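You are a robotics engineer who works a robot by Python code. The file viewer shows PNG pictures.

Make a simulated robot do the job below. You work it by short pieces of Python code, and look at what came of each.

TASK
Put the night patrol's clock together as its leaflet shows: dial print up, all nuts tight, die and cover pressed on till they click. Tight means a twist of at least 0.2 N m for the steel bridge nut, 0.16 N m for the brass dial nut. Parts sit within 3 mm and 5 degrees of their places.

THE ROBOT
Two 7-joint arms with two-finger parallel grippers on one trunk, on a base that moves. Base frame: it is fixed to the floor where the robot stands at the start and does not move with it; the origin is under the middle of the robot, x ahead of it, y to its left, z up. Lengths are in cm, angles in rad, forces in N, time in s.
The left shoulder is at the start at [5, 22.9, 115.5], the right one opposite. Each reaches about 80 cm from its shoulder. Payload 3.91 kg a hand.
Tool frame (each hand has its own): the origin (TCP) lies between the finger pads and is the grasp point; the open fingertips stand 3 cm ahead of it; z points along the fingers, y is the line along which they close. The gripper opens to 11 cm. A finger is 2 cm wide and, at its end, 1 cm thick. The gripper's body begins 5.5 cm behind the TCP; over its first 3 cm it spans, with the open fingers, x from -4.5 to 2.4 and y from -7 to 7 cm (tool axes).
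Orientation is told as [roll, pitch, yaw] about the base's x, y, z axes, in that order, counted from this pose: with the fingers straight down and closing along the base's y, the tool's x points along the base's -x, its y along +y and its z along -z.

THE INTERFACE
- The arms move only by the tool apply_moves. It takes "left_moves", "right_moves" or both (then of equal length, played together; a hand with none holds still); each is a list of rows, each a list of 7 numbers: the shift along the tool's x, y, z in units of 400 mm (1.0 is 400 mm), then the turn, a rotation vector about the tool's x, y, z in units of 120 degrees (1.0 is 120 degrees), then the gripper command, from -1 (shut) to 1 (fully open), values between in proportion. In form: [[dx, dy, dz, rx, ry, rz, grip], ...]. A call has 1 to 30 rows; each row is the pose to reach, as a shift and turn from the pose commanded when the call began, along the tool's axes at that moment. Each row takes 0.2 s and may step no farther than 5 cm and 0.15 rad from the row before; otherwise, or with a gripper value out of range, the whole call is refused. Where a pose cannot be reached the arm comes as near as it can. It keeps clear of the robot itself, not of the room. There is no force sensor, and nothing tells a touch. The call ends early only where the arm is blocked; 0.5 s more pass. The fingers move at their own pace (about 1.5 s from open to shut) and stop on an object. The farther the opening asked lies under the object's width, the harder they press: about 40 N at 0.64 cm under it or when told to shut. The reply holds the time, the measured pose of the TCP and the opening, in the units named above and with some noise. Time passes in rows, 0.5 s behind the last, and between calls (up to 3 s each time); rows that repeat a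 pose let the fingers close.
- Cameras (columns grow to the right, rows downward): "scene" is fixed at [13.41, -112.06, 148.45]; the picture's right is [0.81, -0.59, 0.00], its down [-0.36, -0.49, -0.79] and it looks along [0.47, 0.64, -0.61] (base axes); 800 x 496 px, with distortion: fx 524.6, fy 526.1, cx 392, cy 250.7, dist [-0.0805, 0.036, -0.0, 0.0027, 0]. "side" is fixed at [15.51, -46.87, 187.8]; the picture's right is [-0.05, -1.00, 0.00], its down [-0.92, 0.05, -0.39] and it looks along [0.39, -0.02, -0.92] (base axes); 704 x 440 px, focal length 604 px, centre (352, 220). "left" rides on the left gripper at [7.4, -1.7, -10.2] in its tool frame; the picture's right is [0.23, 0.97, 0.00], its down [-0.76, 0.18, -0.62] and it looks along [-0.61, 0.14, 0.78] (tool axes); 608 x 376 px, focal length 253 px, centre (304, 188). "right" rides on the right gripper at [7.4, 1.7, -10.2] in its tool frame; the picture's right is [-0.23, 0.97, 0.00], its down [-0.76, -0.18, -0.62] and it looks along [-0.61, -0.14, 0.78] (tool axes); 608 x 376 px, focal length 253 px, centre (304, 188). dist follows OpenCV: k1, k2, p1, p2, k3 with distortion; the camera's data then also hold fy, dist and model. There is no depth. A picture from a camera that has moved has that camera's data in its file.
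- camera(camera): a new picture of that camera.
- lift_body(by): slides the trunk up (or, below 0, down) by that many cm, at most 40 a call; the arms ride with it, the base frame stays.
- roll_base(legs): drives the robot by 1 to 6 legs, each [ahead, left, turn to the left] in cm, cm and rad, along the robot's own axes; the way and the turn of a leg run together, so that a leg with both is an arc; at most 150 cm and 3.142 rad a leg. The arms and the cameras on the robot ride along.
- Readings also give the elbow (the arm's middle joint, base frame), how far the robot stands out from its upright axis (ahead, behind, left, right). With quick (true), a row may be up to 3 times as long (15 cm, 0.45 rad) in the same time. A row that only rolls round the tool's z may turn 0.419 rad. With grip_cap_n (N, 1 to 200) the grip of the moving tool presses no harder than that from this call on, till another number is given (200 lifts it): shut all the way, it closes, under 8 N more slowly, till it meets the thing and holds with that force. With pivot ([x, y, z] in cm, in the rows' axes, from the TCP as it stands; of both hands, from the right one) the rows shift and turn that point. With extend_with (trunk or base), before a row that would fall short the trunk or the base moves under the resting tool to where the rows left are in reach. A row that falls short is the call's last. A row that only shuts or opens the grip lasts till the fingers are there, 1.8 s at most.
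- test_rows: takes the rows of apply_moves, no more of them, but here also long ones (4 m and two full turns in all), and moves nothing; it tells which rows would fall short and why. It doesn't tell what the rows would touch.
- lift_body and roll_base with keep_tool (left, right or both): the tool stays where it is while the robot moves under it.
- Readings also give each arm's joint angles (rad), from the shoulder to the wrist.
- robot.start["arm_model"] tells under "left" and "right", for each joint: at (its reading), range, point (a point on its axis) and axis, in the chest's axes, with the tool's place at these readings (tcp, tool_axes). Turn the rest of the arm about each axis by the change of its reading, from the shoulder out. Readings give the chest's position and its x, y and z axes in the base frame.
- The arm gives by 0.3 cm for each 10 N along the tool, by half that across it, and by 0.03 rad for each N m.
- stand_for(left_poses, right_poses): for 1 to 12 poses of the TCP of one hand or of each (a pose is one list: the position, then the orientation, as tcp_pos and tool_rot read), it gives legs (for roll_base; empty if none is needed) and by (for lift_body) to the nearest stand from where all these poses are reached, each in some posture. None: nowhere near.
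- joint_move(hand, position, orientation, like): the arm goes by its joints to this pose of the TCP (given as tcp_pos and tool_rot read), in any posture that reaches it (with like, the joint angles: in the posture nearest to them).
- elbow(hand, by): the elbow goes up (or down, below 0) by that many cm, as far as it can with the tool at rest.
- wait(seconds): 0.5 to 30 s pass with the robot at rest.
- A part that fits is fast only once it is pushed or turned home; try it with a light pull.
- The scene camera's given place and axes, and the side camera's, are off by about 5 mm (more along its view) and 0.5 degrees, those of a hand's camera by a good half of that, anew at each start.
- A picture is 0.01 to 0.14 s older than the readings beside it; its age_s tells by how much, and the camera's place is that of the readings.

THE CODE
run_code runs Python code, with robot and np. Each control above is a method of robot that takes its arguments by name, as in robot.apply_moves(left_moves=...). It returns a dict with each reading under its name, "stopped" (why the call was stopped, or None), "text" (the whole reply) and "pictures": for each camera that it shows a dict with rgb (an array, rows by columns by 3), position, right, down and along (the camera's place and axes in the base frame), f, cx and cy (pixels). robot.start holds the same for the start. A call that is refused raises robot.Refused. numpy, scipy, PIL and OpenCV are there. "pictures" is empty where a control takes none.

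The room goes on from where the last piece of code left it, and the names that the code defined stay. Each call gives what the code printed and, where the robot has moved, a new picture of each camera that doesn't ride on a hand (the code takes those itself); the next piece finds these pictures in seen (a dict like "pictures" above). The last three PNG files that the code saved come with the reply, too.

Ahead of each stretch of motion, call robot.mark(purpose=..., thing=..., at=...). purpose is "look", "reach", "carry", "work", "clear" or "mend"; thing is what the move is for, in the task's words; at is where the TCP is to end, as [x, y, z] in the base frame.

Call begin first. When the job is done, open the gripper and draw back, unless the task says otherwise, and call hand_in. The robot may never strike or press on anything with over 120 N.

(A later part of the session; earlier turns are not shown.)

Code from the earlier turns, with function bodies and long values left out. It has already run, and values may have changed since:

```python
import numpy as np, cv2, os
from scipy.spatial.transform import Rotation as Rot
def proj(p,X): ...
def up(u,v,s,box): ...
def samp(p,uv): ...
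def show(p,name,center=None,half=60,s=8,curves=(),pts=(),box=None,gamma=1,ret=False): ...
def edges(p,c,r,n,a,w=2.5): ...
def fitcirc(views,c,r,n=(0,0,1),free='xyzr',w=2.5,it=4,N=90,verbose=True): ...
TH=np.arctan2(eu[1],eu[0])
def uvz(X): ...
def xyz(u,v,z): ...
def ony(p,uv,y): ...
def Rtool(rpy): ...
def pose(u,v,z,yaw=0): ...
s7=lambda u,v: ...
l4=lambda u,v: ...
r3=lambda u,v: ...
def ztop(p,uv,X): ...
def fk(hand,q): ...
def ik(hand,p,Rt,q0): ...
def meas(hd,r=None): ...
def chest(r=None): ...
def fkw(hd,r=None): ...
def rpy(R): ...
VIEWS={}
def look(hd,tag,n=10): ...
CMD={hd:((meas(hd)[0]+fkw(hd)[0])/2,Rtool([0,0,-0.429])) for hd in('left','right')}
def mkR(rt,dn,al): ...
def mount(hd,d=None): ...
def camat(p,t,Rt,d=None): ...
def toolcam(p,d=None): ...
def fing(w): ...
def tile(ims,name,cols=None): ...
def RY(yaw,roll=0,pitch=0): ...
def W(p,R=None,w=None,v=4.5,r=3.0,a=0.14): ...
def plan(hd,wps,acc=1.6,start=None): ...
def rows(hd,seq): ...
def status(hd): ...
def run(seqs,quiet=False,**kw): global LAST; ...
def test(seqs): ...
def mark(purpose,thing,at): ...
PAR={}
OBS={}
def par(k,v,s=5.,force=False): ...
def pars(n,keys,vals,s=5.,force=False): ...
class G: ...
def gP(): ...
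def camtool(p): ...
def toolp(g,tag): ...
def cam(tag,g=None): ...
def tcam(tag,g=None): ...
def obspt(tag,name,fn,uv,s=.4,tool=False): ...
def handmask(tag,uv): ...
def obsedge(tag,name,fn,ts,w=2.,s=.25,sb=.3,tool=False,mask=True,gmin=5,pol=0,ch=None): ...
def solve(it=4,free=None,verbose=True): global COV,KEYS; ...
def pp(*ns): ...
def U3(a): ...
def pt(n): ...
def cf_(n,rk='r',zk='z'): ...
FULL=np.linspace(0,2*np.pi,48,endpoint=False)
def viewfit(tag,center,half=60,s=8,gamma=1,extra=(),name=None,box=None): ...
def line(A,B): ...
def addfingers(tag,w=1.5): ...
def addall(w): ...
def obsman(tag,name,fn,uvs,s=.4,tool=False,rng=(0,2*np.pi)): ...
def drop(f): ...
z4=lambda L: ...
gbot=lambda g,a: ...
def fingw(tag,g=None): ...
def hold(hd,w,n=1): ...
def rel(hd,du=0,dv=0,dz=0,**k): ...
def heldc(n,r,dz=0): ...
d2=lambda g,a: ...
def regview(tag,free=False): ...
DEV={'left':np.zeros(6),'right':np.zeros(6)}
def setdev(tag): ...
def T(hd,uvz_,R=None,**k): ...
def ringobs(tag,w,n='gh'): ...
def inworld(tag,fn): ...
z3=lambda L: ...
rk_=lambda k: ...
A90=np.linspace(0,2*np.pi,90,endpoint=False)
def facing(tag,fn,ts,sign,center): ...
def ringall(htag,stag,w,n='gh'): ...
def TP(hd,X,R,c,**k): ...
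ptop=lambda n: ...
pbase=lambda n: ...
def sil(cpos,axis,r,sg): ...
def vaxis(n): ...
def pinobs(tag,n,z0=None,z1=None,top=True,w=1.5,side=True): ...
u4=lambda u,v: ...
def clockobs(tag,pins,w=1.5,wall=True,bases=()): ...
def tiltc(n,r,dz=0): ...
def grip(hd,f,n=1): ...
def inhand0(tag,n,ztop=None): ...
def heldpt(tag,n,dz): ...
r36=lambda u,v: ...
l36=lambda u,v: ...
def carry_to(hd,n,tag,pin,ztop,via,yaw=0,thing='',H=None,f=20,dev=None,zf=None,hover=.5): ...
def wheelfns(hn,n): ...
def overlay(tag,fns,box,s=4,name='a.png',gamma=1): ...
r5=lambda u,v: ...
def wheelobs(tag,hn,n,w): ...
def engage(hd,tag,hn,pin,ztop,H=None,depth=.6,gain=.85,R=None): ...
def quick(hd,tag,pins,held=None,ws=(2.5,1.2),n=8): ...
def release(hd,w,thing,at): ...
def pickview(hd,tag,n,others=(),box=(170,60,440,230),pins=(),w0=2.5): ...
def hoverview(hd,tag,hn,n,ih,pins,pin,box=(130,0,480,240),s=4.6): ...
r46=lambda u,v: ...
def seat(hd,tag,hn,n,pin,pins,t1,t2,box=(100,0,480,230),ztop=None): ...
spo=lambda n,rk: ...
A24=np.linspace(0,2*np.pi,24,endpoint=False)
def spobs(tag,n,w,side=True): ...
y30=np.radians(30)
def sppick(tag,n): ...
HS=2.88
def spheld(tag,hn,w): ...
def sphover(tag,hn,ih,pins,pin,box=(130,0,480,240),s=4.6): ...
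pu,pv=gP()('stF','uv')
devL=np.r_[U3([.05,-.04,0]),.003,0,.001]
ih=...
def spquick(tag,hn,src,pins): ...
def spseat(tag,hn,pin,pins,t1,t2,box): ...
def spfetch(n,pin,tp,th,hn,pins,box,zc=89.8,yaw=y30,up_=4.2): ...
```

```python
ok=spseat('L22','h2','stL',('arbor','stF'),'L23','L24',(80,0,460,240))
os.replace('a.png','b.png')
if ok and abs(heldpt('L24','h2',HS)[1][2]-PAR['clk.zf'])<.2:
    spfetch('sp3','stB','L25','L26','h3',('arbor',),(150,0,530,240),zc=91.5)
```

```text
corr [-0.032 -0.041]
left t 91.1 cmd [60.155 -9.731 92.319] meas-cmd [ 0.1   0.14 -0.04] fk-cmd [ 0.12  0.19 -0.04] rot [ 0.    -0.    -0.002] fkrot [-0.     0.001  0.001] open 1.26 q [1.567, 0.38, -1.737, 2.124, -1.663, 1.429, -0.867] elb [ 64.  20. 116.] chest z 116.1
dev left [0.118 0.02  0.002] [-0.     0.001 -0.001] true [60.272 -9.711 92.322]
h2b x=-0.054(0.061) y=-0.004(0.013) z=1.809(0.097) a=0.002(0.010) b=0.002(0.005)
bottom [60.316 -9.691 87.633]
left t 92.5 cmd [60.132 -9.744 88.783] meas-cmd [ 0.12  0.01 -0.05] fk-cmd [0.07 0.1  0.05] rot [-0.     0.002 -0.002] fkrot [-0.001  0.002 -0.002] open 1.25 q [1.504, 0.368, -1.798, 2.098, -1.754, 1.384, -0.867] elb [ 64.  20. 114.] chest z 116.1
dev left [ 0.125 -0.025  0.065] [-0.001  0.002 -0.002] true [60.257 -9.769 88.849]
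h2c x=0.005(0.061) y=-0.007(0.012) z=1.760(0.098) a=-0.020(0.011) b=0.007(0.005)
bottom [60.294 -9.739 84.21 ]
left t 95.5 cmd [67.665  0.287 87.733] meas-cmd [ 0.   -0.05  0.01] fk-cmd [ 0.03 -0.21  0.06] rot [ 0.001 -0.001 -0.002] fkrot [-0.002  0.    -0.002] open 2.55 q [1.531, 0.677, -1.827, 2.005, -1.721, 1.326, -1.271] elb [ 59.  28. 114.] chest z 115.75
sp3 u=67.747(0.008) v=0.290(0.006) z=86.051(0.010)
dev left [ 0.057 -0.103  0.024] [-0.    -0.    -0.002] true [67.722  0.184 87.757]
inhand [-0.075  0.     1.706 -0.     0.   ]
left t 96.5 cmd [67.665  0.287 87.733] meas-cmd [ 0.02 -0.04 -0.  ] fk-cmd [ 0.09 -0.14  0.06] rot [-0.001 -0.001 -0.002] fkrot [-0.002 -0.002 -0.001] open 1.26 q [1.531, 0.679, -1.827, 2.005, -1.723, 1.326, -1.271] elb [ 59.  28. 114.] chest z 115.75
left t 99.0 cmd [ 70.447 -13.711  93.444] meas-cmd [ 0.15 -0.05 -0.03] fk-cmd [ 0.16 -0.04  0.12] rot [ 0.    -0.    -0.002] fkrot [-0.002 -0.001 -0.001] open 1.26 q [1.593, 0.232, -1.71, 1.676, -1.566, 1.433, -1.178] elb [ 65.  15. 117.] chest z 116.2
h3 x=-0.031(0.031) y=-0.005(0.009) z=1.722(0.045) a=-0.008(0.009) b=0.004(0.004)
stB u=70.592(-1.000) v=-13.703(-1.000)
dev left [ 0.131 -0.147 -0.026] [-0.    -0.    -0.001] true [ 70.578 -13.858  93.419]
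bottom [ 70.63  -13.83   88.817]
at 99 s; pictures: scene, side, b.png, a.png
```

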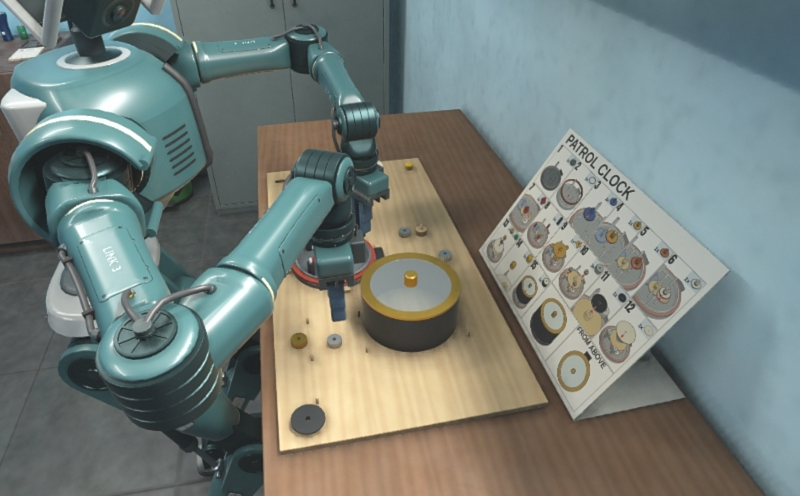

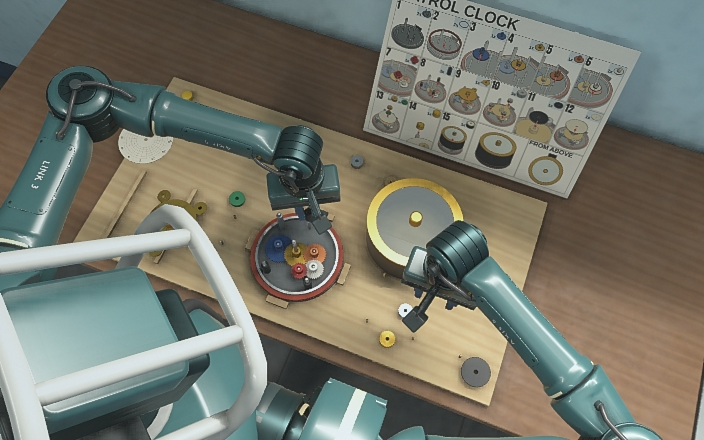

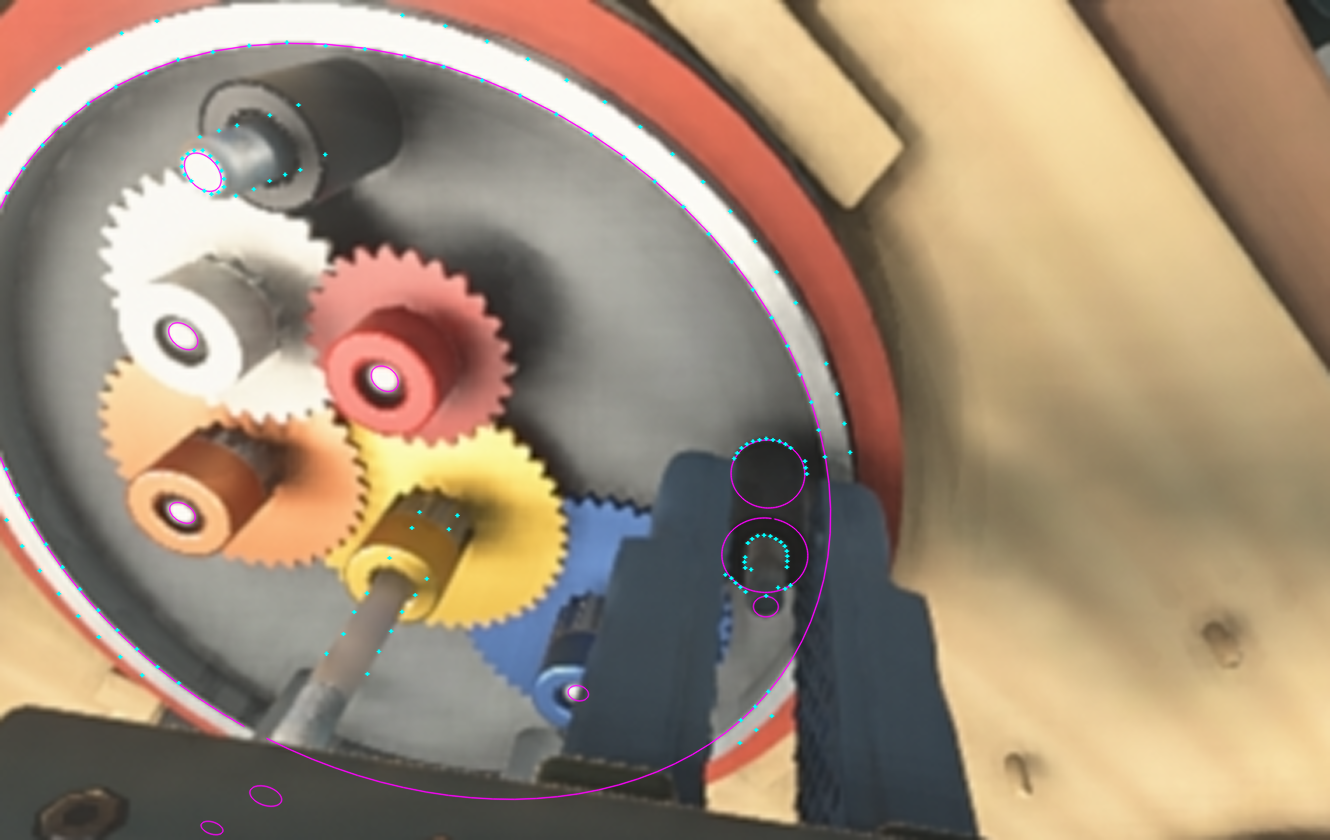

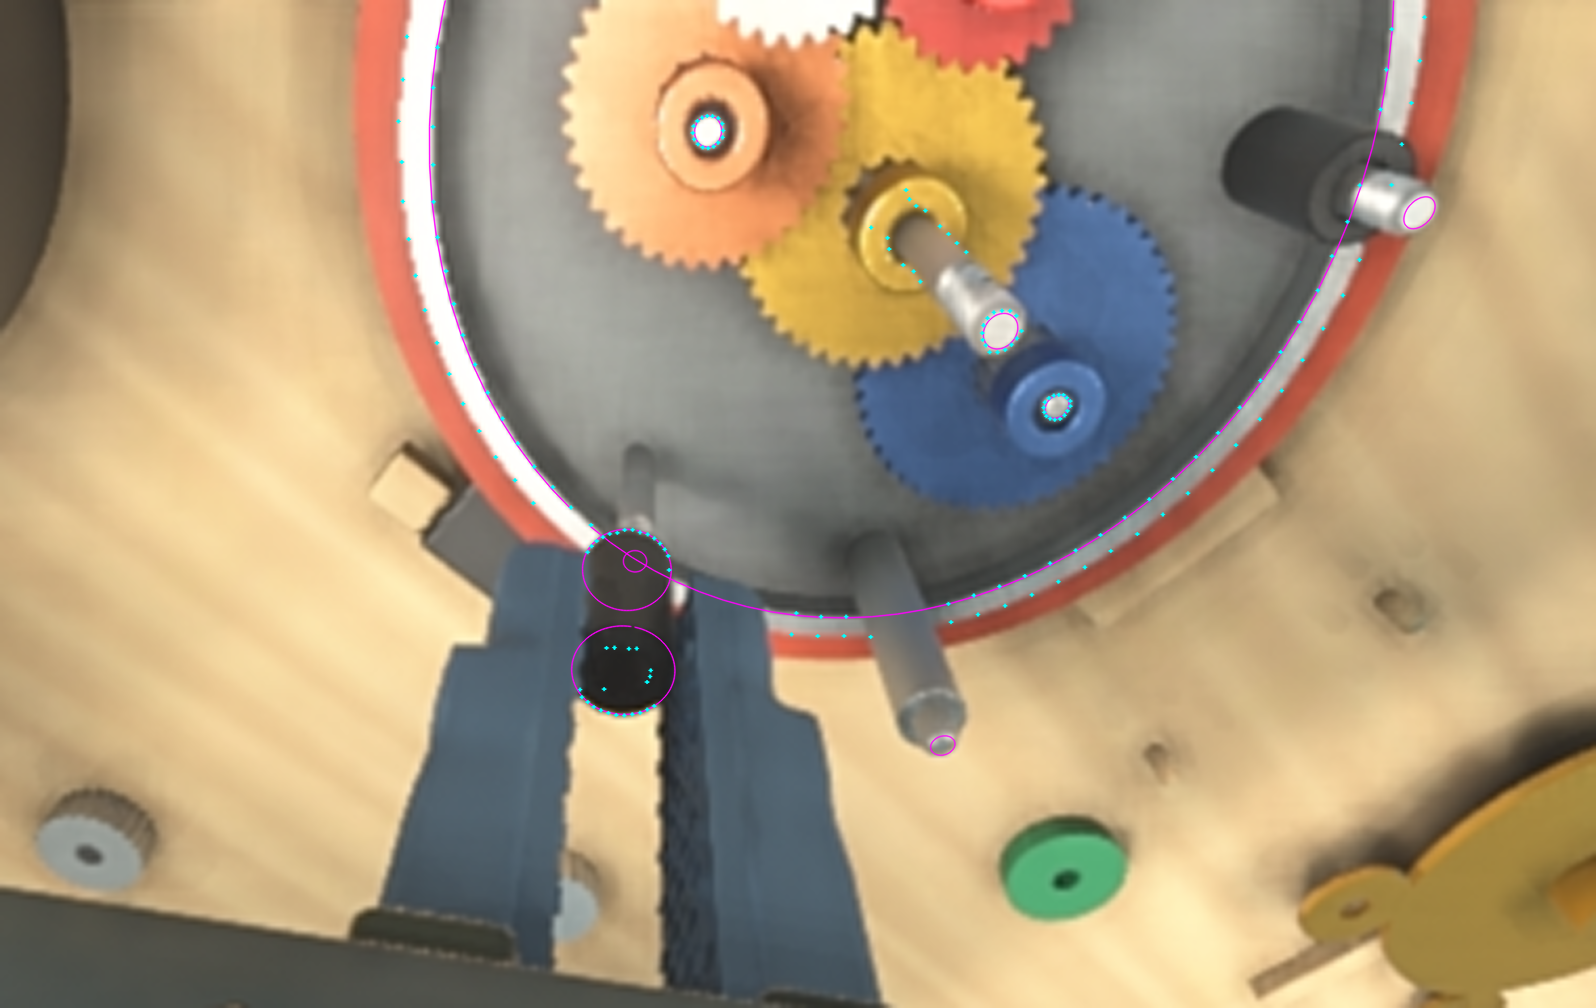

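```python
r42=lambda u,v:up(u,v,4.2,(150,0))
for n,uv in dict(snut2=(89,855),green=(1066,880),lugB=(1354,908)).items(): obspt('L26','p'+n,pt(n),r42(*uv),.5)
pinobs('L26','stL',side=False)
ok=spseat('L26','h3','stB',('arbor',),'L27','L28',(150,0,530,240))
pars('br',['u','v','z','a','b','psi'],[*gP()('bridge','uvz'),0,.14,np.pi],[.5,.5,.5,.2,.2,.2])
pars('brg',['h','rp','rh','rl','ri'],[1.2,5.0,1.1,1.2,.38],[.4,.4,.2,.3,.05])
def brframe(g,n='br'):
    u,v,z,a,b,ps=g(n,['u','v','z','a','b','psi']); nn=U3([a,b,1]);nn/=np.linalg.norm(nn)
    e=U3([np.cos(ps),np.sin(ps),0]);e-=nn*(e@nn);e/=np.linalg.norm(e); return U3([u,v,z]),np.c_[e,np.cross(nn,e),nn]
def brfeat(frame,what):
    def f(g,a):
        O,R=frame(g); h_=g('brg.h'); c,s_=np.cos(a),np.sin(a)
        if what=='hub': P_=np.c_[g('brg.rh')*c,g('brg.rh')*s_,0*a]
        elif what=='bore': P_=np.c_[g('brg.ri')*c,g('brg.ri')*s_,0*a]
        elif what=='plate': P_=np.c_[g('brg.rp')*c,g('brg.rp')*s_,0*a-h_]
        else:
            d=g(what[1:],'uv')-g('arbor','uv'); r_=g('brg.rl' if what[0]=='o' else 'brg.ri'); P_=np.c_[d[0]+r_*c,d[1]+r_*s_,0*a-h_]
        return O+P_@R.T
    return f
for lug,st in(('lugF','stB'),('lugB','stL'),('lugL','stF')):
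    OBS['br',lug]=lambda g,lug=lug,st=st:(brfeat(brframe,'i'+st)(g,A24).mean(0)-U3(g(lug,'uvz')))/.08
OBS['br','hub']=lambda g:(g('br','uvz')-g('bridge','uvz'))/.05
solve(3,free=['br.','brg.'],verbose=False);pp('br','brg')
BF=['hub','bore','plate']+[k+s for k in 'oi' for s in('stB','stL','stF')]
g=gP();viewfit('L16',None,s=7,box=(225,0,365,165),name='b.png',extra=[brfeat(brframe,k)(g,A90) for k in BF]);
```

```text
corr [-0.032  0.108]
left t 100.0 cmd [ 70.415 -13.603  92.405] meas-cmd [ 0.11 -0.03 -0.11] fk-cmd [0.05 0.03 0.1 ] rot [-0.002 -0.    -0.002] fkrot [-0.003  0.002 -0.004] open 1.26 q [1.576, 0.237, -1.724, 1.681, -1.583, 1.415, -1.178] elb [ 65.  16. 116.] chest z 116.2
dev left [ 0.091 -0.027 -0.037] [-0.002  0.001 -0.002] true [ 70.506 -13.631  92.368]
h3b x=-0.020(0.061) y=-0.007(0.012) z=1.722(0.095) a=-0.015(0.011) b=0.012(0.004)
bottom [ 70.553 -13.59   87.766]
left t 101.3 cmd [ 70.435 -13.66   88.779] meas-cmd [ 0.25 -0.01 -0.03] fk-cmd [0.21 0.05 0.17] rot [ 0.    -0.    -0.002] fkrot [-0.001  0.    -0.001] open 1.25 q [1.517, 0.223, -1.768, 1.648, -1.642, 1.365, -1.182] elb [ 65.  15. 114.] chest z 116.2
dev left [ 0.169 -0.046  0.014] [-0.001  0.    -0.001] true [ 70.604 -13.706  88.793]
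h3c x=-0.011(0.060) y=0.001(0.012) z=1.658(0.096) a=-0.001(0.010) b=-0.000(0.004)
bottom [ 70.625 -13.706  84.255]
br u=62.161(0.034) v=10.951(0.036) z=85.399(0.049) a=0.004(0.009) b=0.135(0.014) psi=3.144(0.008)
brg h=1.231(0.068) rp=5.000(0.400) rh=1.100(0.200) rl=1.200(0.300) ri=0.380(0.050)
at 101 s; pictures: scene, side, a.png, b.png
```

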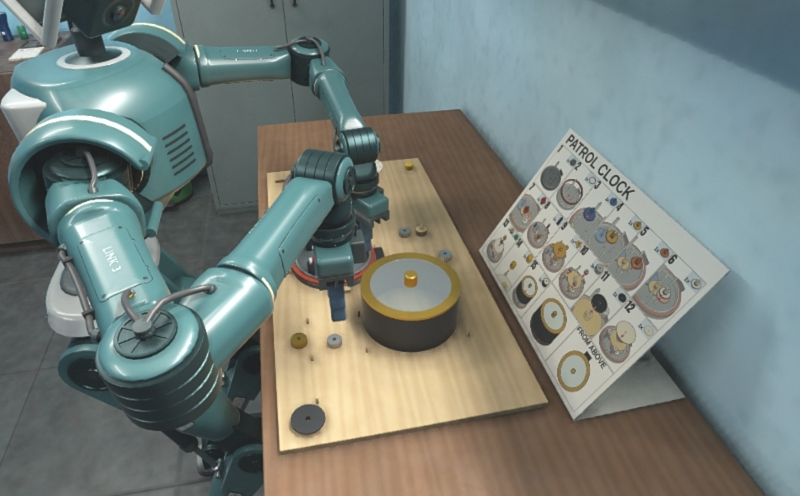

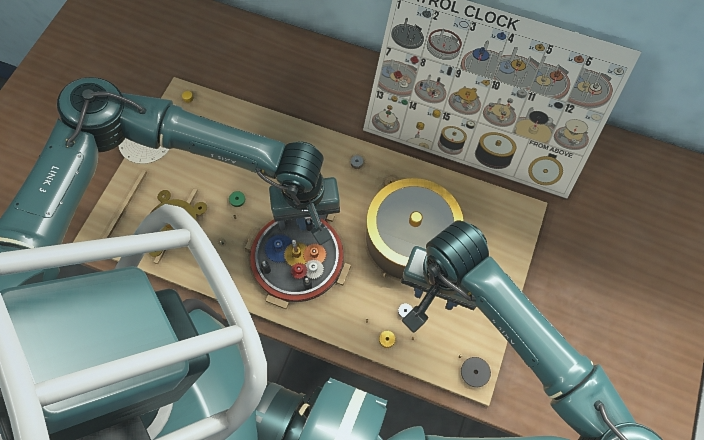

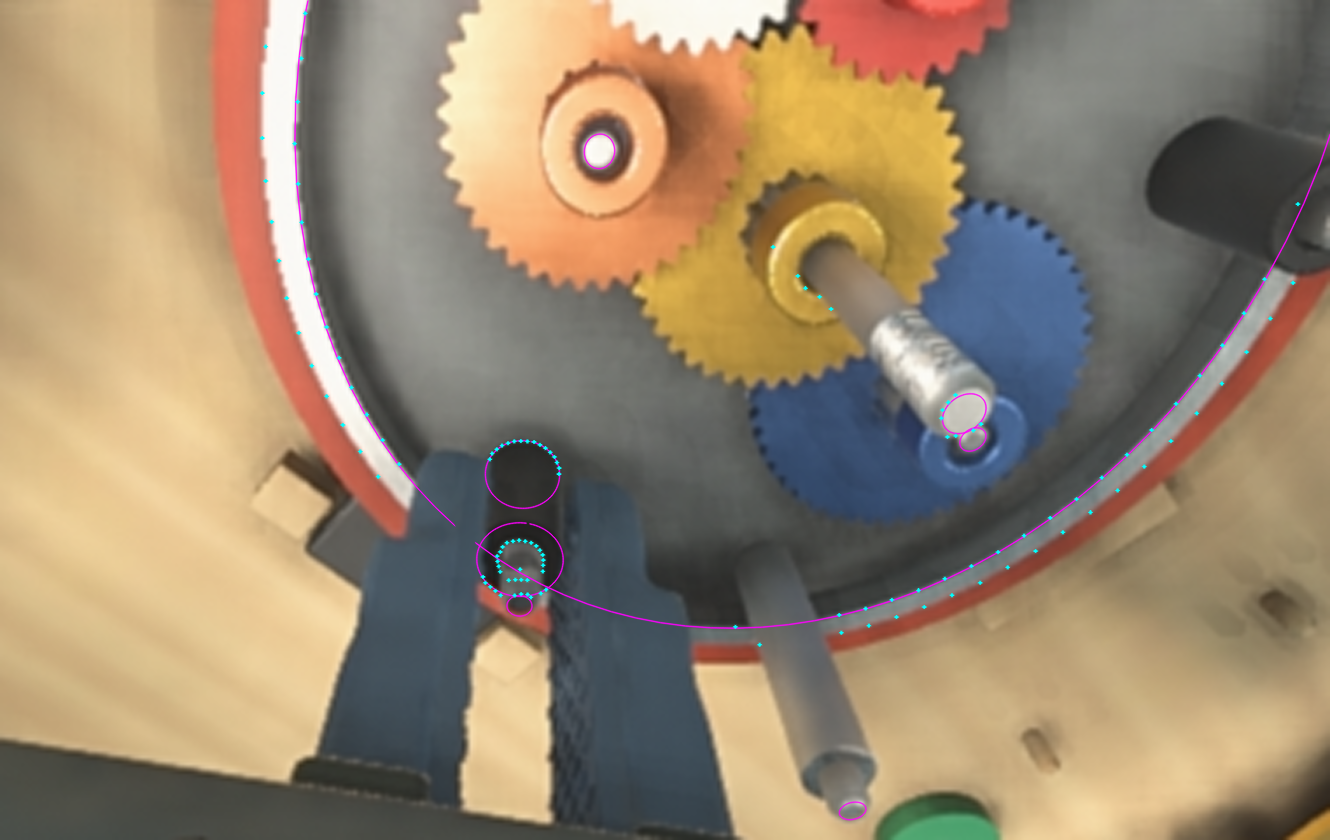

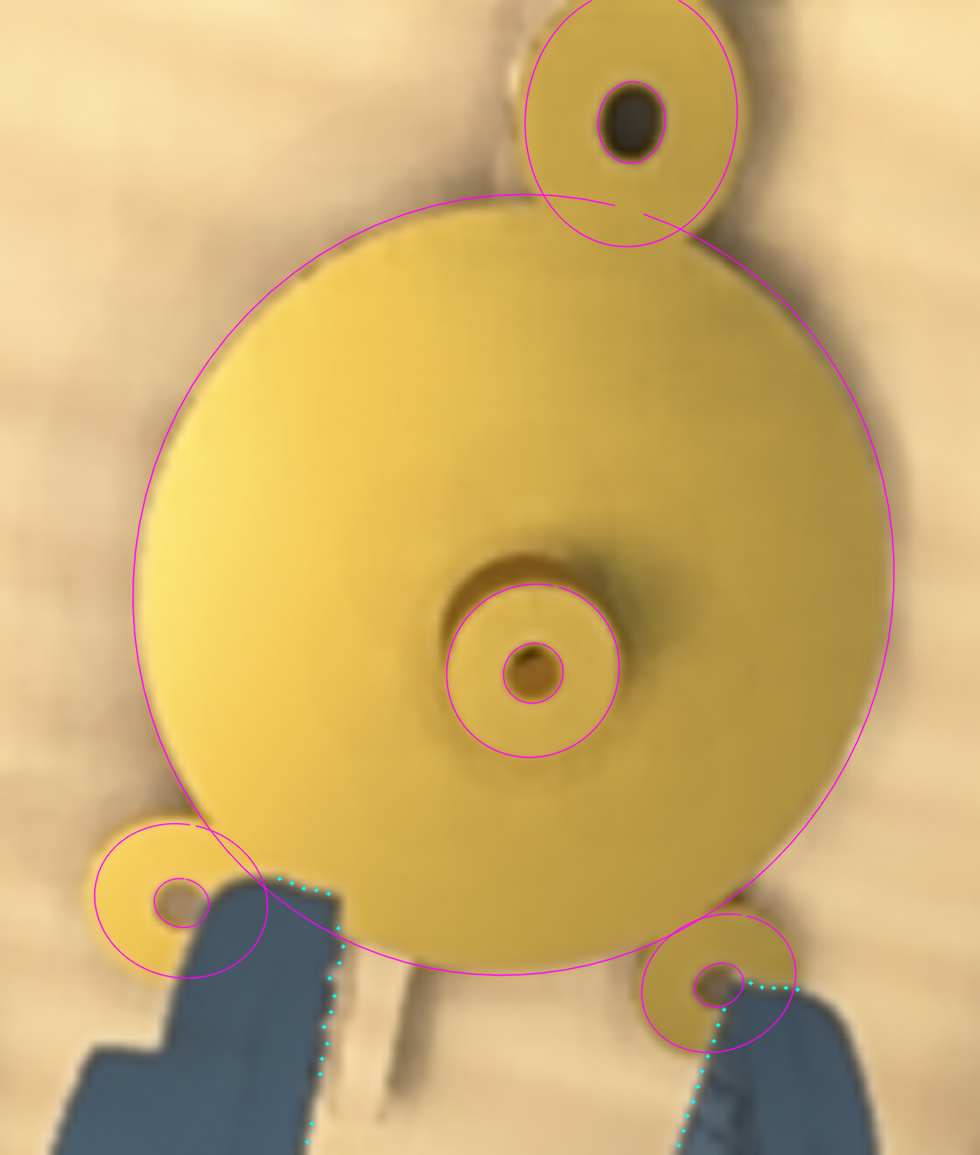

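```python
PAR['brg.rp']=4.9;PAR['brg.rl']=1.3
def brobs(tag,frame,w,tool=False,skip=()):
    g=gP(); cf=tcam if tool else cam
    for k in BF:
        if k in skip: continue
        f=brfeat(frame,k); ts=A90 if k=='plate' else (FULL if k[0]=='o' or k=='hub' else A24)
        loc=brfeat(lambda g:(np.zeros(3),np.eye(3)),k)(g,ts)
        if k=='plate': ts=ts[np.min([np.linalg.norm(loc[:,:2]-(g(s,'uv')-g('arbor','uv')),axis=1) for s in('stB','stL','stF')],0)>1.6]
        if k[0]=='o': ts=ts[np.linalg.norm(loc[:,:2],axis=1)>5.3]
        obsedge(tag,'br'+k,f,ts,w,tool=tool,s=.3,sb=.5 if k[0] in 'ib' else .3)
for w in(2,1.2):
    for tag in('L16','L8','L2'): brobs(tag,brframe,w if tag!='L2' else 1.2)
    solve(2,free=['br.','brg.','vL16.','vL8.'],verbose=False)
solve(1);pp('br','brg','stL','stF','stB','arbor')
O,Rb=brframe(gP()); Rg=np.c_[Rb[:,0],-Rb[:,1],-Rb[:,2]]; print(rpy(Rg)-[0,0,TH])
nb=Rb[:,2]; Pg=O+nb*(2.87-.95)
release('left',1.85,'spacer',CMD['left'][0]+[0,0,6])
DEV['left']=np.r_[U3([.05,.05,.04]),0,0.001,0]
mark('reach','bridge',Pg)
run({'left':plan('left',[rel('left',0,0,6.3,v=2.8,r=1),T('left',uvz(Pg+nb*6.5),Rg,w=3.8,r=3.5),T('left',uvz(Pg),v=1.5)])})
look('left','L29');regview('L29')
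for w in(3,2,1.2): brobs('L29',brframe,w);solve(2,free=['vL29.','br.'],verbose=False)
setdev('L29');pp('br');t,Rt=toolp(gP(),'L29');O,Rb=brframe(gP());print(Rt.T@(O-t),Rt.T@Rb)
g=gP();viewfit('L29',None,s=5,box=(150,0,460,250),name='a.png',extra=[brfeat(brframe,k)(g,A90) for k in BF]);
```

```text
worst [(('R19', 'meas'), np.float64(2.9)), (('R19', 'fk'), np.float64(2.7)), (('L2', 'psnut2'), np.float64(2.5)), (('L16', 'ptstB'), np.float64(2.5)), (('L8', 'pdie'), np.float64(2.2)), (('C0', 'pbrass'), np.float64(2.1))]
br u=62.172(0.014) v=10.942(0.016) z=85.420(0.032) a=-0.002(0.002) b=0.131(0.002) psi=3.142(0.001)
brg h=1.247(0.016) rp=4.895(0.015) rh=1.095(0.023) rl=1.303(0.011) ri=0.358(0.013)
stL u=60.268(0.009) v=-9.708(0.008)
stF u=60.189(0.009) v=-17.815(0.010)
stB u=70.587(0.012) v=-13.694(0.009)
arbor u=64.781(0.010) v=-13.701(0.008)
[-0.13  -0.002  0.001]
left t 105.0 cmd [62.119 11.141 87.283] meas-cmd [ 0.04 -0.09 -0.01] fk-cmd [ 0.12 -0.03  0.12] rot [ 0.006 -0.001  0.001] fkrot [ 0.003 -0.001  0.001] open 3.73 q [1.477, 1.189, -1.848, 2.248, -1.773, 1.199, -2.061] elb [ 47.  38. 115.] chest z 116.21
dev left [ 0.101 -0.064  0.021] [ 0.003 -0.001  0.001] true [62.22  11.077 87.304]
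br u=62.171(0.004) v=10.946(0.005) z=85.418(0.009) a=-0.002(0.002) b=0.133(0.002) psi=3.142(0.001)
[0.053 0.108 1.888] [[ 1.     0.001  0.   ]
 [ 0.001 -1.     0.006]
 [ 0.    -0.006 -1.   ]]
at 105 s; pictures: scene, side, a.png
```

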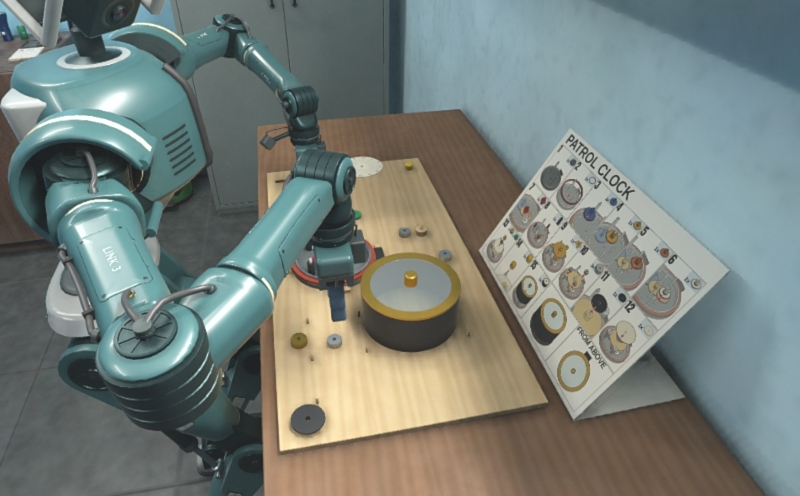

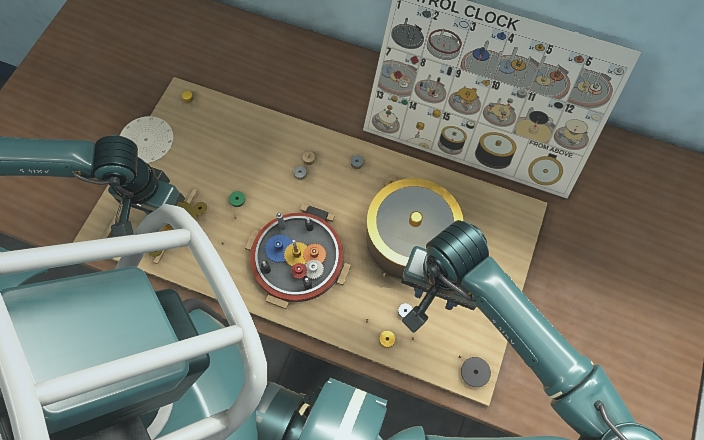

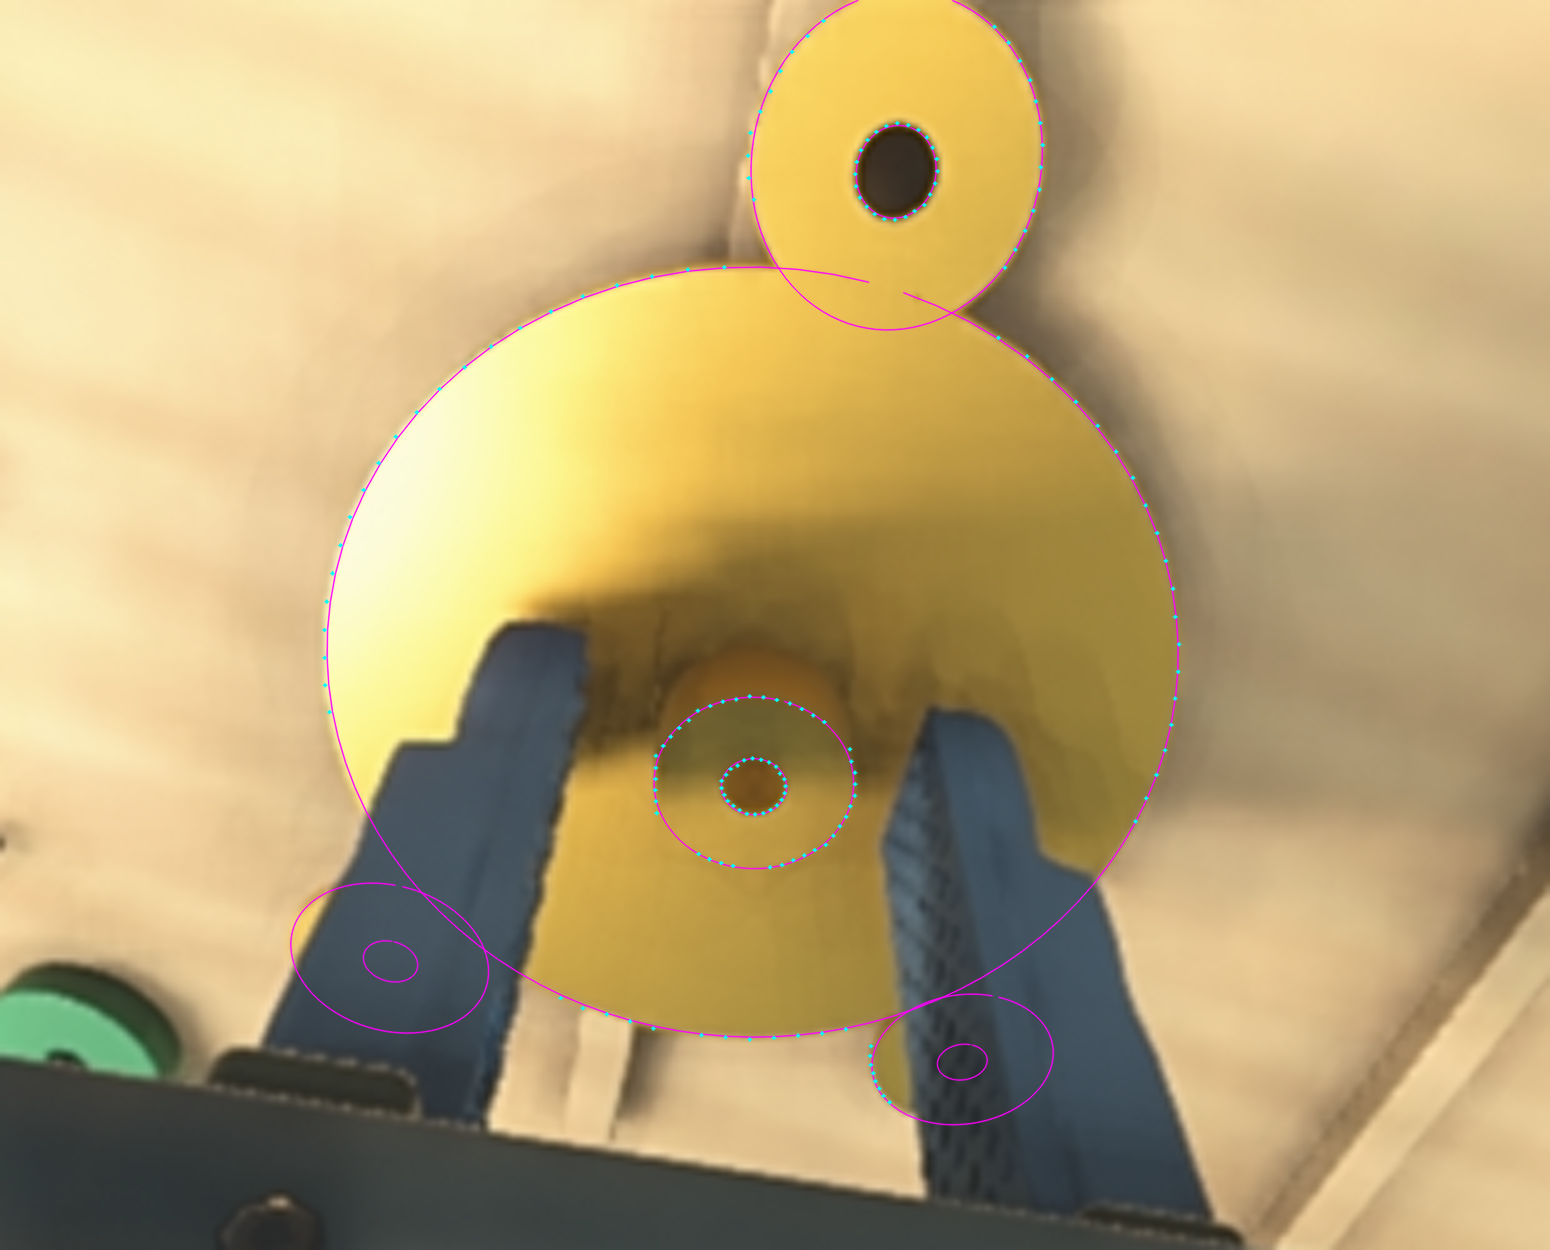

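```python
p_,R_=CMD['left']
run({'left':[(p_+R_@np.array([0,.09,0]),R_,0)]*4},grip_cap_n=30)
au,av=gP()('arbor','uv'); TB=.3; HBR=PAR['brg.h']+TB; cbr=np.array([.05,0,1.89+HBR])
DEV['left']=np.r_[U3([.08,-.03,.02]),0,.001,.002]
s=plan('left',[W(CMD['left'][0]+nb*2.2,v=1.5,r=1),TP('left',(62.8,7,93),RY(np.radians(70)),cbr,r=3,a=.148),TP('left',(au,av,93.2),RY(np.radians(172)),cbr,r=.8,a=.148),TP('left',(au,av,92.05),RY(np.pi),cbr,v=1.2,a=.148)],acc=2.2)
t=test({'left':s})
if 'every row' in t:
    mark('carry','bridge',U3([au,av,87.05+cbr[2]]))
    run({'left':s})
    look('left','L30');regview('L30')
    pars('hbg','xyzabp',[.05,0,1.89,0,0,0],[.1,.02,.06,.02,.01,.05],True)
def bhframe(n):
    def fr(g):
        x,y,z,a,b,p=g(n,'xyzabp'); nn=-np.array([a,b,1.]);nn/=np.linalg.norm(nn); e=np.array([np.cos(p),np.sin(p),0]);e-=nn*(e@nn);e/=np.linalg.norm(e)
        return np.array([x,y,z]),np.c_[e,np.cross(nn,e),nn]
    return fr
overlay('L30',[brfeat(bhframe('hbg'),k) for k in BF],(110,0,510,250),4.2)
```

```text
left t 106.6 cmd [62.119 11.231 87.272] meas-cmd [ 0.04 -0.08  0.04] fk-cmd [0.18 0.   0.15] rot [ 0.004 -0.     0.001] fkrot [ 0.003 -0.002  0.001] open 2.15 q [1.477, 1.192, -1.847, 2.246, -1.772, 1.199, -2.066] elb [ 47.  38. 114.] chest z 116.21
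25 rows: every row is in reach
left t 111.9 cmd [ 64.651 -13.671  95.467] meas-cmd [-0.07 -0.11 -0.06] fk-cmd [0.05 0.   0.02] rot [-0.     0.002 -0.002] fkrot [ 0.     0.002 -0.002] open 2.15 q [1.653, 0.258, -1.688, 1.895, -1.525, 1.454, 1.625] elb [ 65.  16. 118.] chest z 115.61
at 112 s; pictures: scene, side, a.png
```

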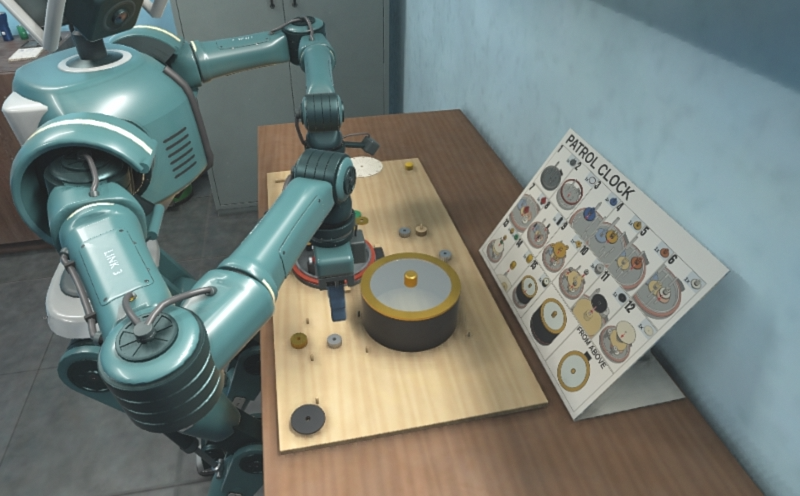

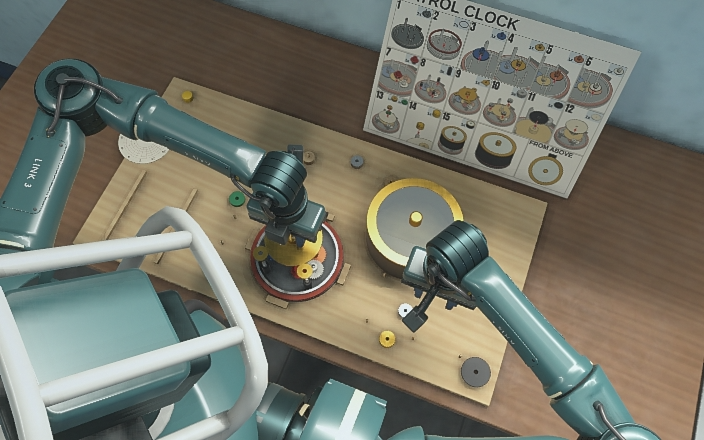

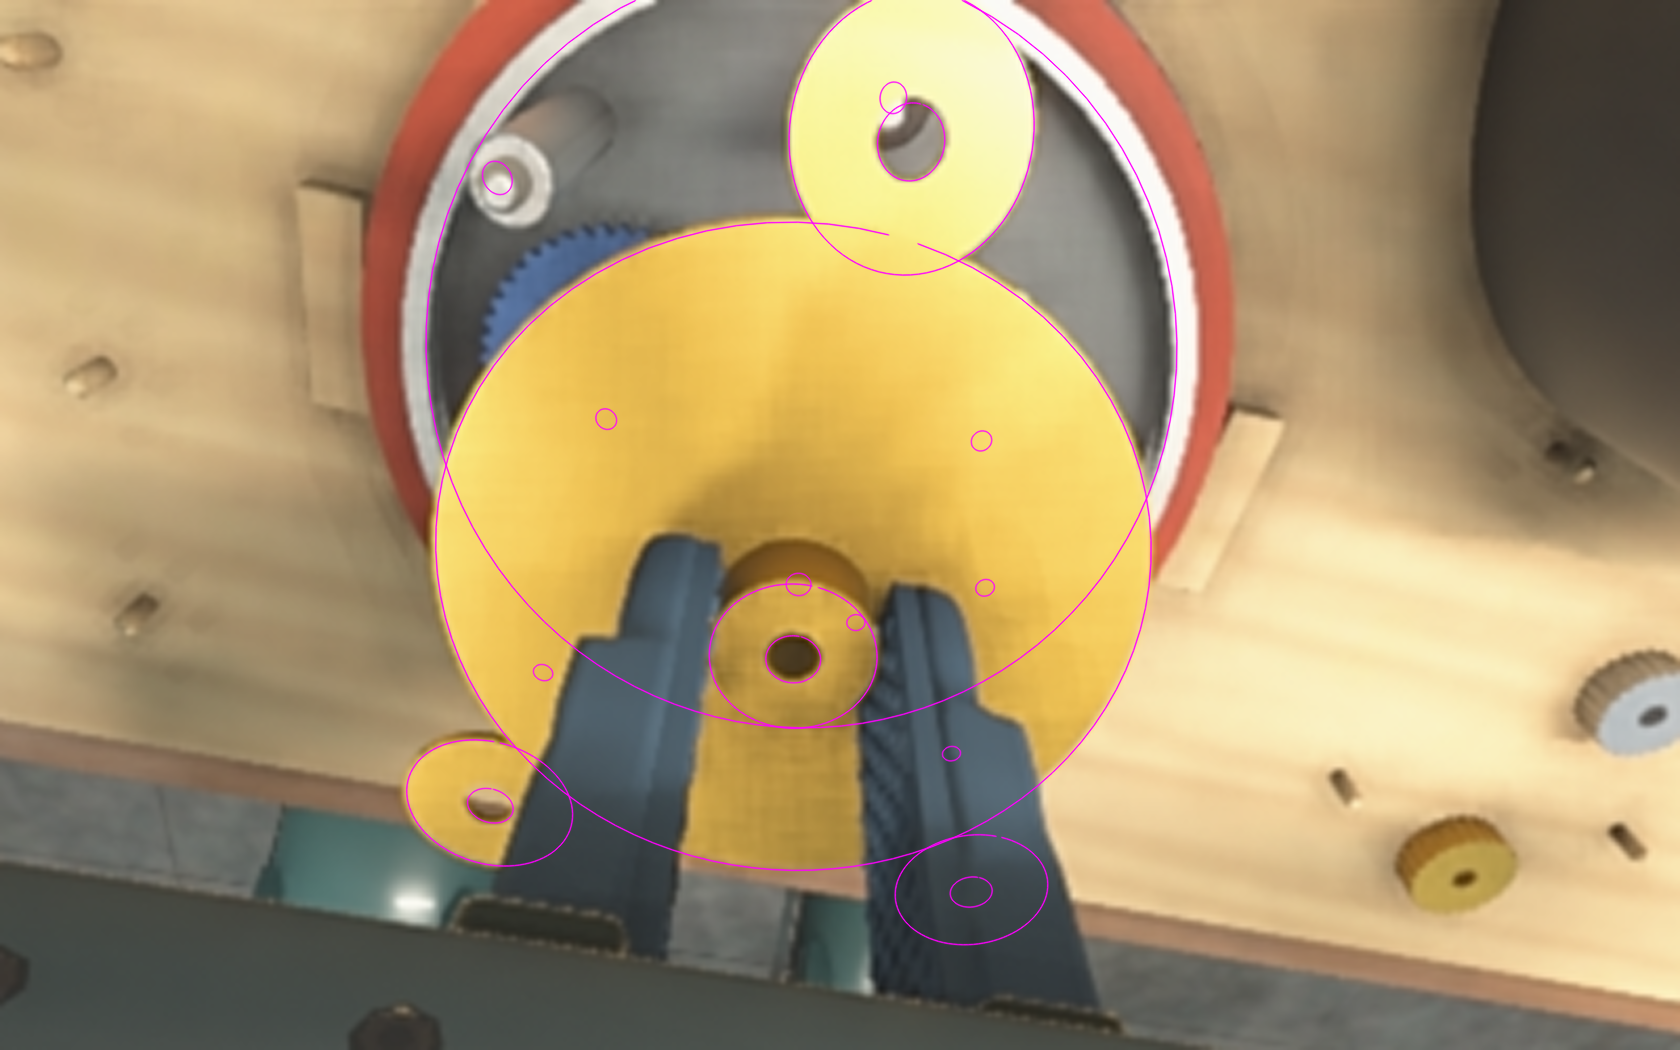

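```python
def addmask(tag,polys,d=3):
    handmask(tag,np.zeros((1,2))); m=np.zeros((376,608),np.uint8)
    for P_ in polys: cv2.fillConvexPoly(m,cv2.convexHull(np.round(P_).astype(np.int32)),1)
    old=VIEWS[tag]['mask'].copy(); VIEWS[tag]['mask']=old|cv2.dilate(m,np.ones((2*d+1,2*d+1),np.uint8)); return old
def postobs(tag,w):
    obsedge(tag,'postsh',cf_('post','rs','zs'),A24,w,s=.35); pinobs(tag,'post',84.5,89,False,w)
def brview(tag,hn,ws=(3,2,1.2),extra=None):
    for w in ws:
        brobs(tag,bhframe(hn),w,tool=True)
        old=addmask(tag,[proj(tcam(tag),brfeat(bhframe(hn),k)(gP(),A90)) for k in('plate','ostB','ostL','ostF')])
        obsedge(tag,'wallri',cf_('clk','ri','zw'),A90,w);obsedge(tag,'wallro',cf_('clk','ro','zw'),A90,w);postobs(tag,w)
        VIEWS[tag]['mask']=old
        solve(2,free=['v'+tag+'.',hn+'.'],verbose=False)
def brreport(tag,hn):
    g=gP();t,Rt=toolp(g,tag);O,Rb=bhframe(hn)(g);Ow=t+Rt@O;Rw=Rt@Rb; bot=uvz(Ow-Rw[:,2]*HBR)
    print('bottom centre',bot,'err',bot[:2]-g('arbor','uv'),'normal',uvz(Rw[:,2]),'yaw',np.arctan2(*uvz(Rw[:,0])[[1,0]]))
    return bot,Rw
r42b=lambda u,v:up(u,v,4.2,(110,0))
for n,uv in dict(snut3=(1652,716),bnut=(1464,878)).items(): obspt('L30','p'+n,pt(n),r42b(*uv),.5)
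obspt('L30','ptpost',ptop('post'),r42b(500,185),.6)
brview('L30','hbg');solve(2);pp('hbg','post','arbor','mleft');setdev('L30');bot,Rw=brreport('L30','hbg')
overlay('L30',[brfeat(bhframe('hbg'),k) for k in BF],(160,0,450,230),5.5)
```

```text
worst [(('L2', 'psnut2'), np.float64(2.5)), (('L16', 'ptstB'), np.float64(2.4)), (('L8', 'pdie'), np.float64(2.3)), (('C0', 'pbrass'), np.float64(2.1)), (('R0', 'fe1'), np.float64(2.1)), (('L30', 'meas'), np.float64(1.9))]
hbg x=0.079(0.010) y=-0.001(0.006) z=1.897(0.024) a=-0.003(0.004) b=-0.010(0.003) p=0.003(0.001)
post u=68.859(0.014) v=-8.975(0.010) zs=89.900(0.026) rs=0.546(0.012)
arbor u=64.777(0.010) v=-13.695(0.008)
mleft x=-0.161(0.008) y=0.310(0.006) z=0.122(0.020) a=-0.002(0.000) b=0.000(0.000) c=0.001(0.000)
dev left [0.166 0.033 0.009] [-0.     0.002 -0.001] true [ 64.817 -13.639  95.476]
bottom centre [ 64.89  -13.623  92.032] err [0.113 0.072] normal [ 0.003 -0.01   1.   ] yaw -0.006064970649045461
at 112 s; pictures: a.png
```

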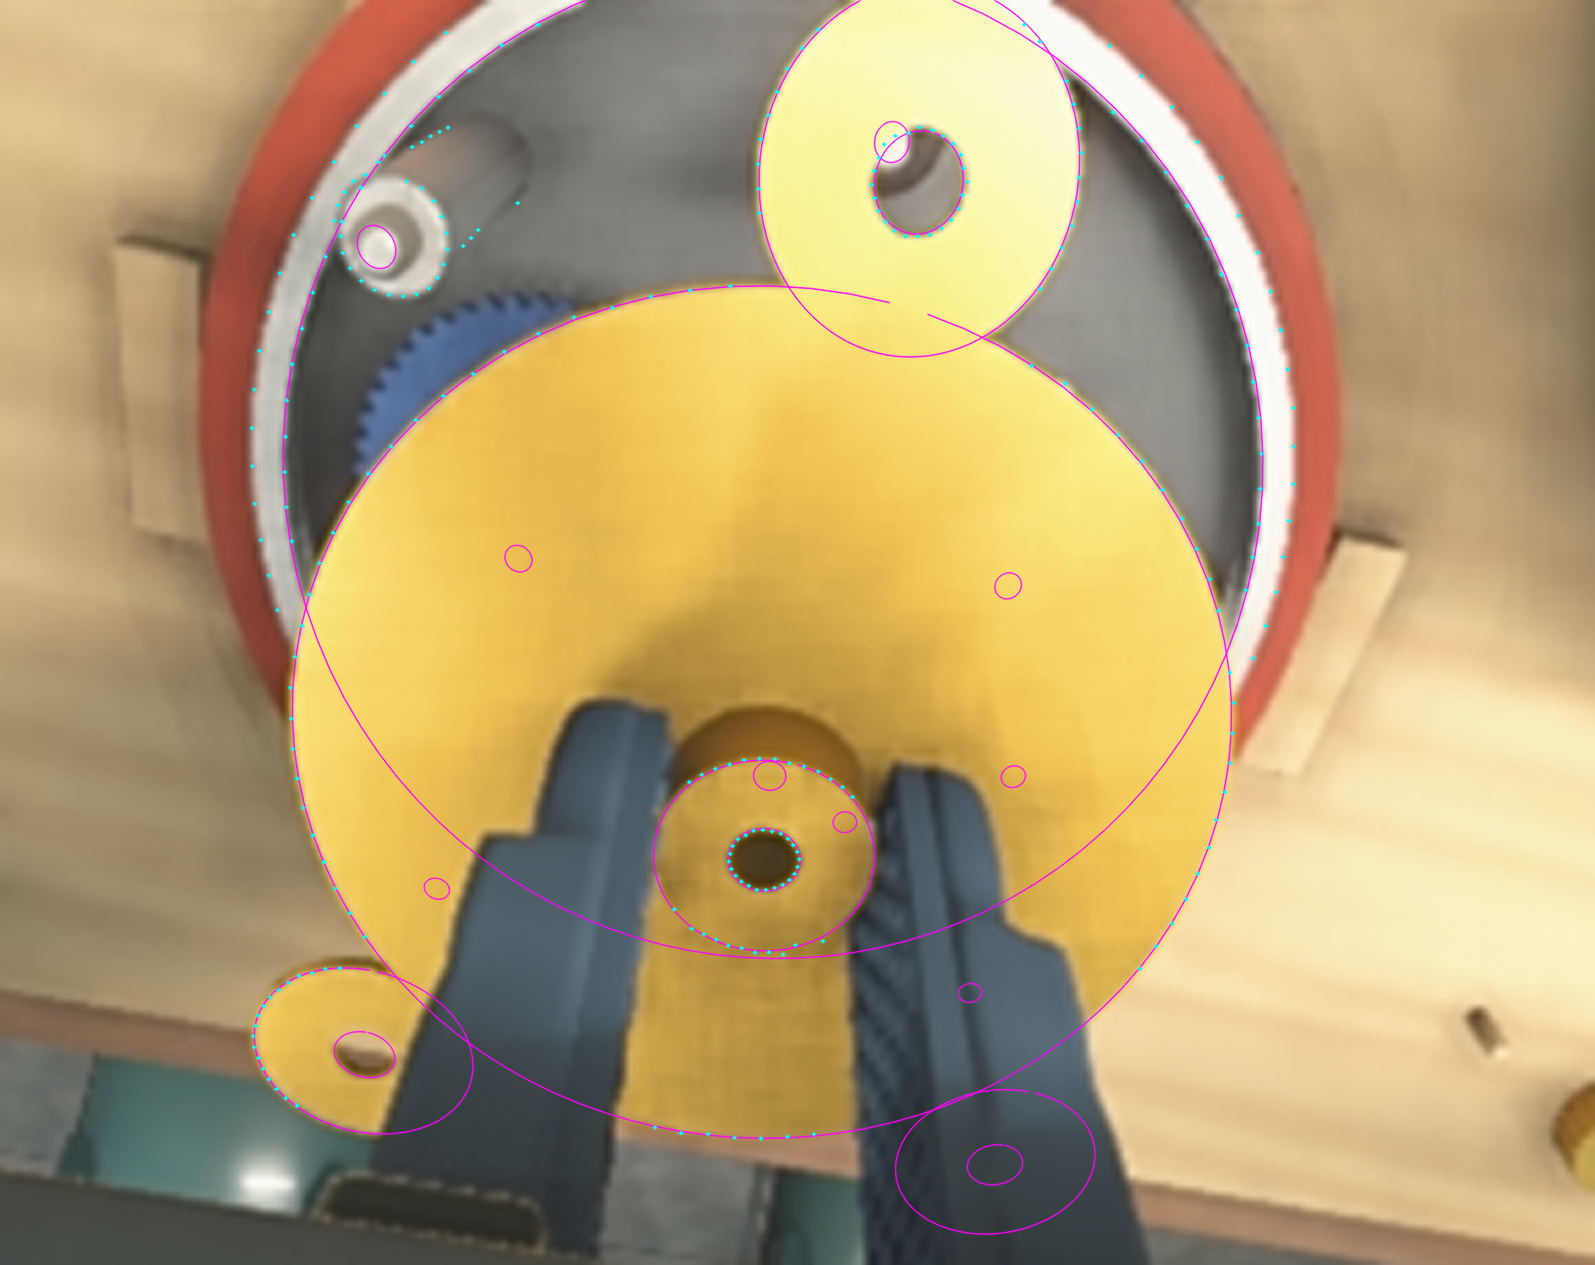

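```python
def nudge(hd,c,du=0,dv=0,dz=0,rv=(0,0,0),**k):
    p_,R_=CMD[hd]; R2=Rot.from_rotvec(U3(rv)).as_matrix()@R_; return W(p_+R_@c-R2@c+U3([du,dv,dz]),R2,**k)
e=.85*(gP()('arbor','uv')-bot[:2]); rv=(-.006,-.001,.005); z0=DEV['left'][2]
run({'left':plan('left',[nudge('left',cbr,*e,-.25,rv,v=.4,r=0),nudge('left',cbr,*e,-1.1,rv,v=.4)])})
def brquick(tag,hn,src):
    look('left',tag,6);regview(tag,True);pars(hn,'xyzabp',gP()(src,'xyzabp'),[.1,.02,.2,.05,.02,.05],True);brview(tag,hn);setdev(tag);pp(hn);return brreport(tag,hn)
bot,Rw=brquick('L31','hbg2','hbg')
if bot[2]<91.15 and abs(Rw[2,2])>.9995:
    e=.6*(gP()('arbor','uv')-bot[:2])
    run({'left':plan('left',[rel('left',*e,88.75-bot[2],v=.9)])})
    bot,Rw=brquick('L32','hbg3','hbg2')
    overlay('L32',[brfeat(bhframe('hbg3'),k) for k in BF],(160,0,450,230),5.5)
```

```text
left t 112.8 cmd [ 64.552 -13.712  94.367] meas-cmd [ 0.21 -0.02  0.12] fk-cmd [ 0.09 -0.07 -0.05] rot [ 0.008  0.003 -0.001] fkrot [ 0.008  0.001 -0.   ] open 2.15 q [1.634, 0.251, -1.707, 1.89, -1.548, 1.438, 1.635] elb [ 65.  16. 117.] chest z 115.61
dev left [ 0.216 -0.027 -0.013] [ 0.008  0.002 -0.   ] true [ 64.768 -13.739  94.353]
hbg2 x=0.079(0.006) y=0.000(0.005) z=1.890(0.013) a=-0.000(0.003) b=-0.011(0.003) p=0.002(0.001)
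bottom centre [ 64.836 -13.72   90.916] err [ 0.059 -0.025] normal [ 0.003 -0.012  1.   ] yaw 0.0005867578390999667
left t 113.8 cmd [ 64.516 -13.697  92.2  ] meas-cmd [ 0.08 -0.07  0.07] fk-cmd [ 0.09 -0.04 -0.03] rot [ 0.007  0.002 -0.001] fkrot [0.007 0.001 0.002] open 2.15 q [1.597, 0.248, -1.74, 1.885, -1.595, 1.408, 1.641] elb [ 65.  16. 116.] chest z 115.61
dev left [ 0.229 -0.021  0.032] [0.007 0.001 0.001] true [ 64.745 -13.718  92.233]
hbg3 x=0.081(0.006) y=-0.001(0.006) z=1.895(0.014) a=0.001(0.003) b=-0.009(0.003) p=0.002(0.001)
bottom centre [ 64.82  -13.703  88.791] err [ 0.043 -0.008] normal [ 0.001 -0.009  1.   ] yaw 0.0022895981804516964
at 114 s; pictures: scene, side, a.png
```

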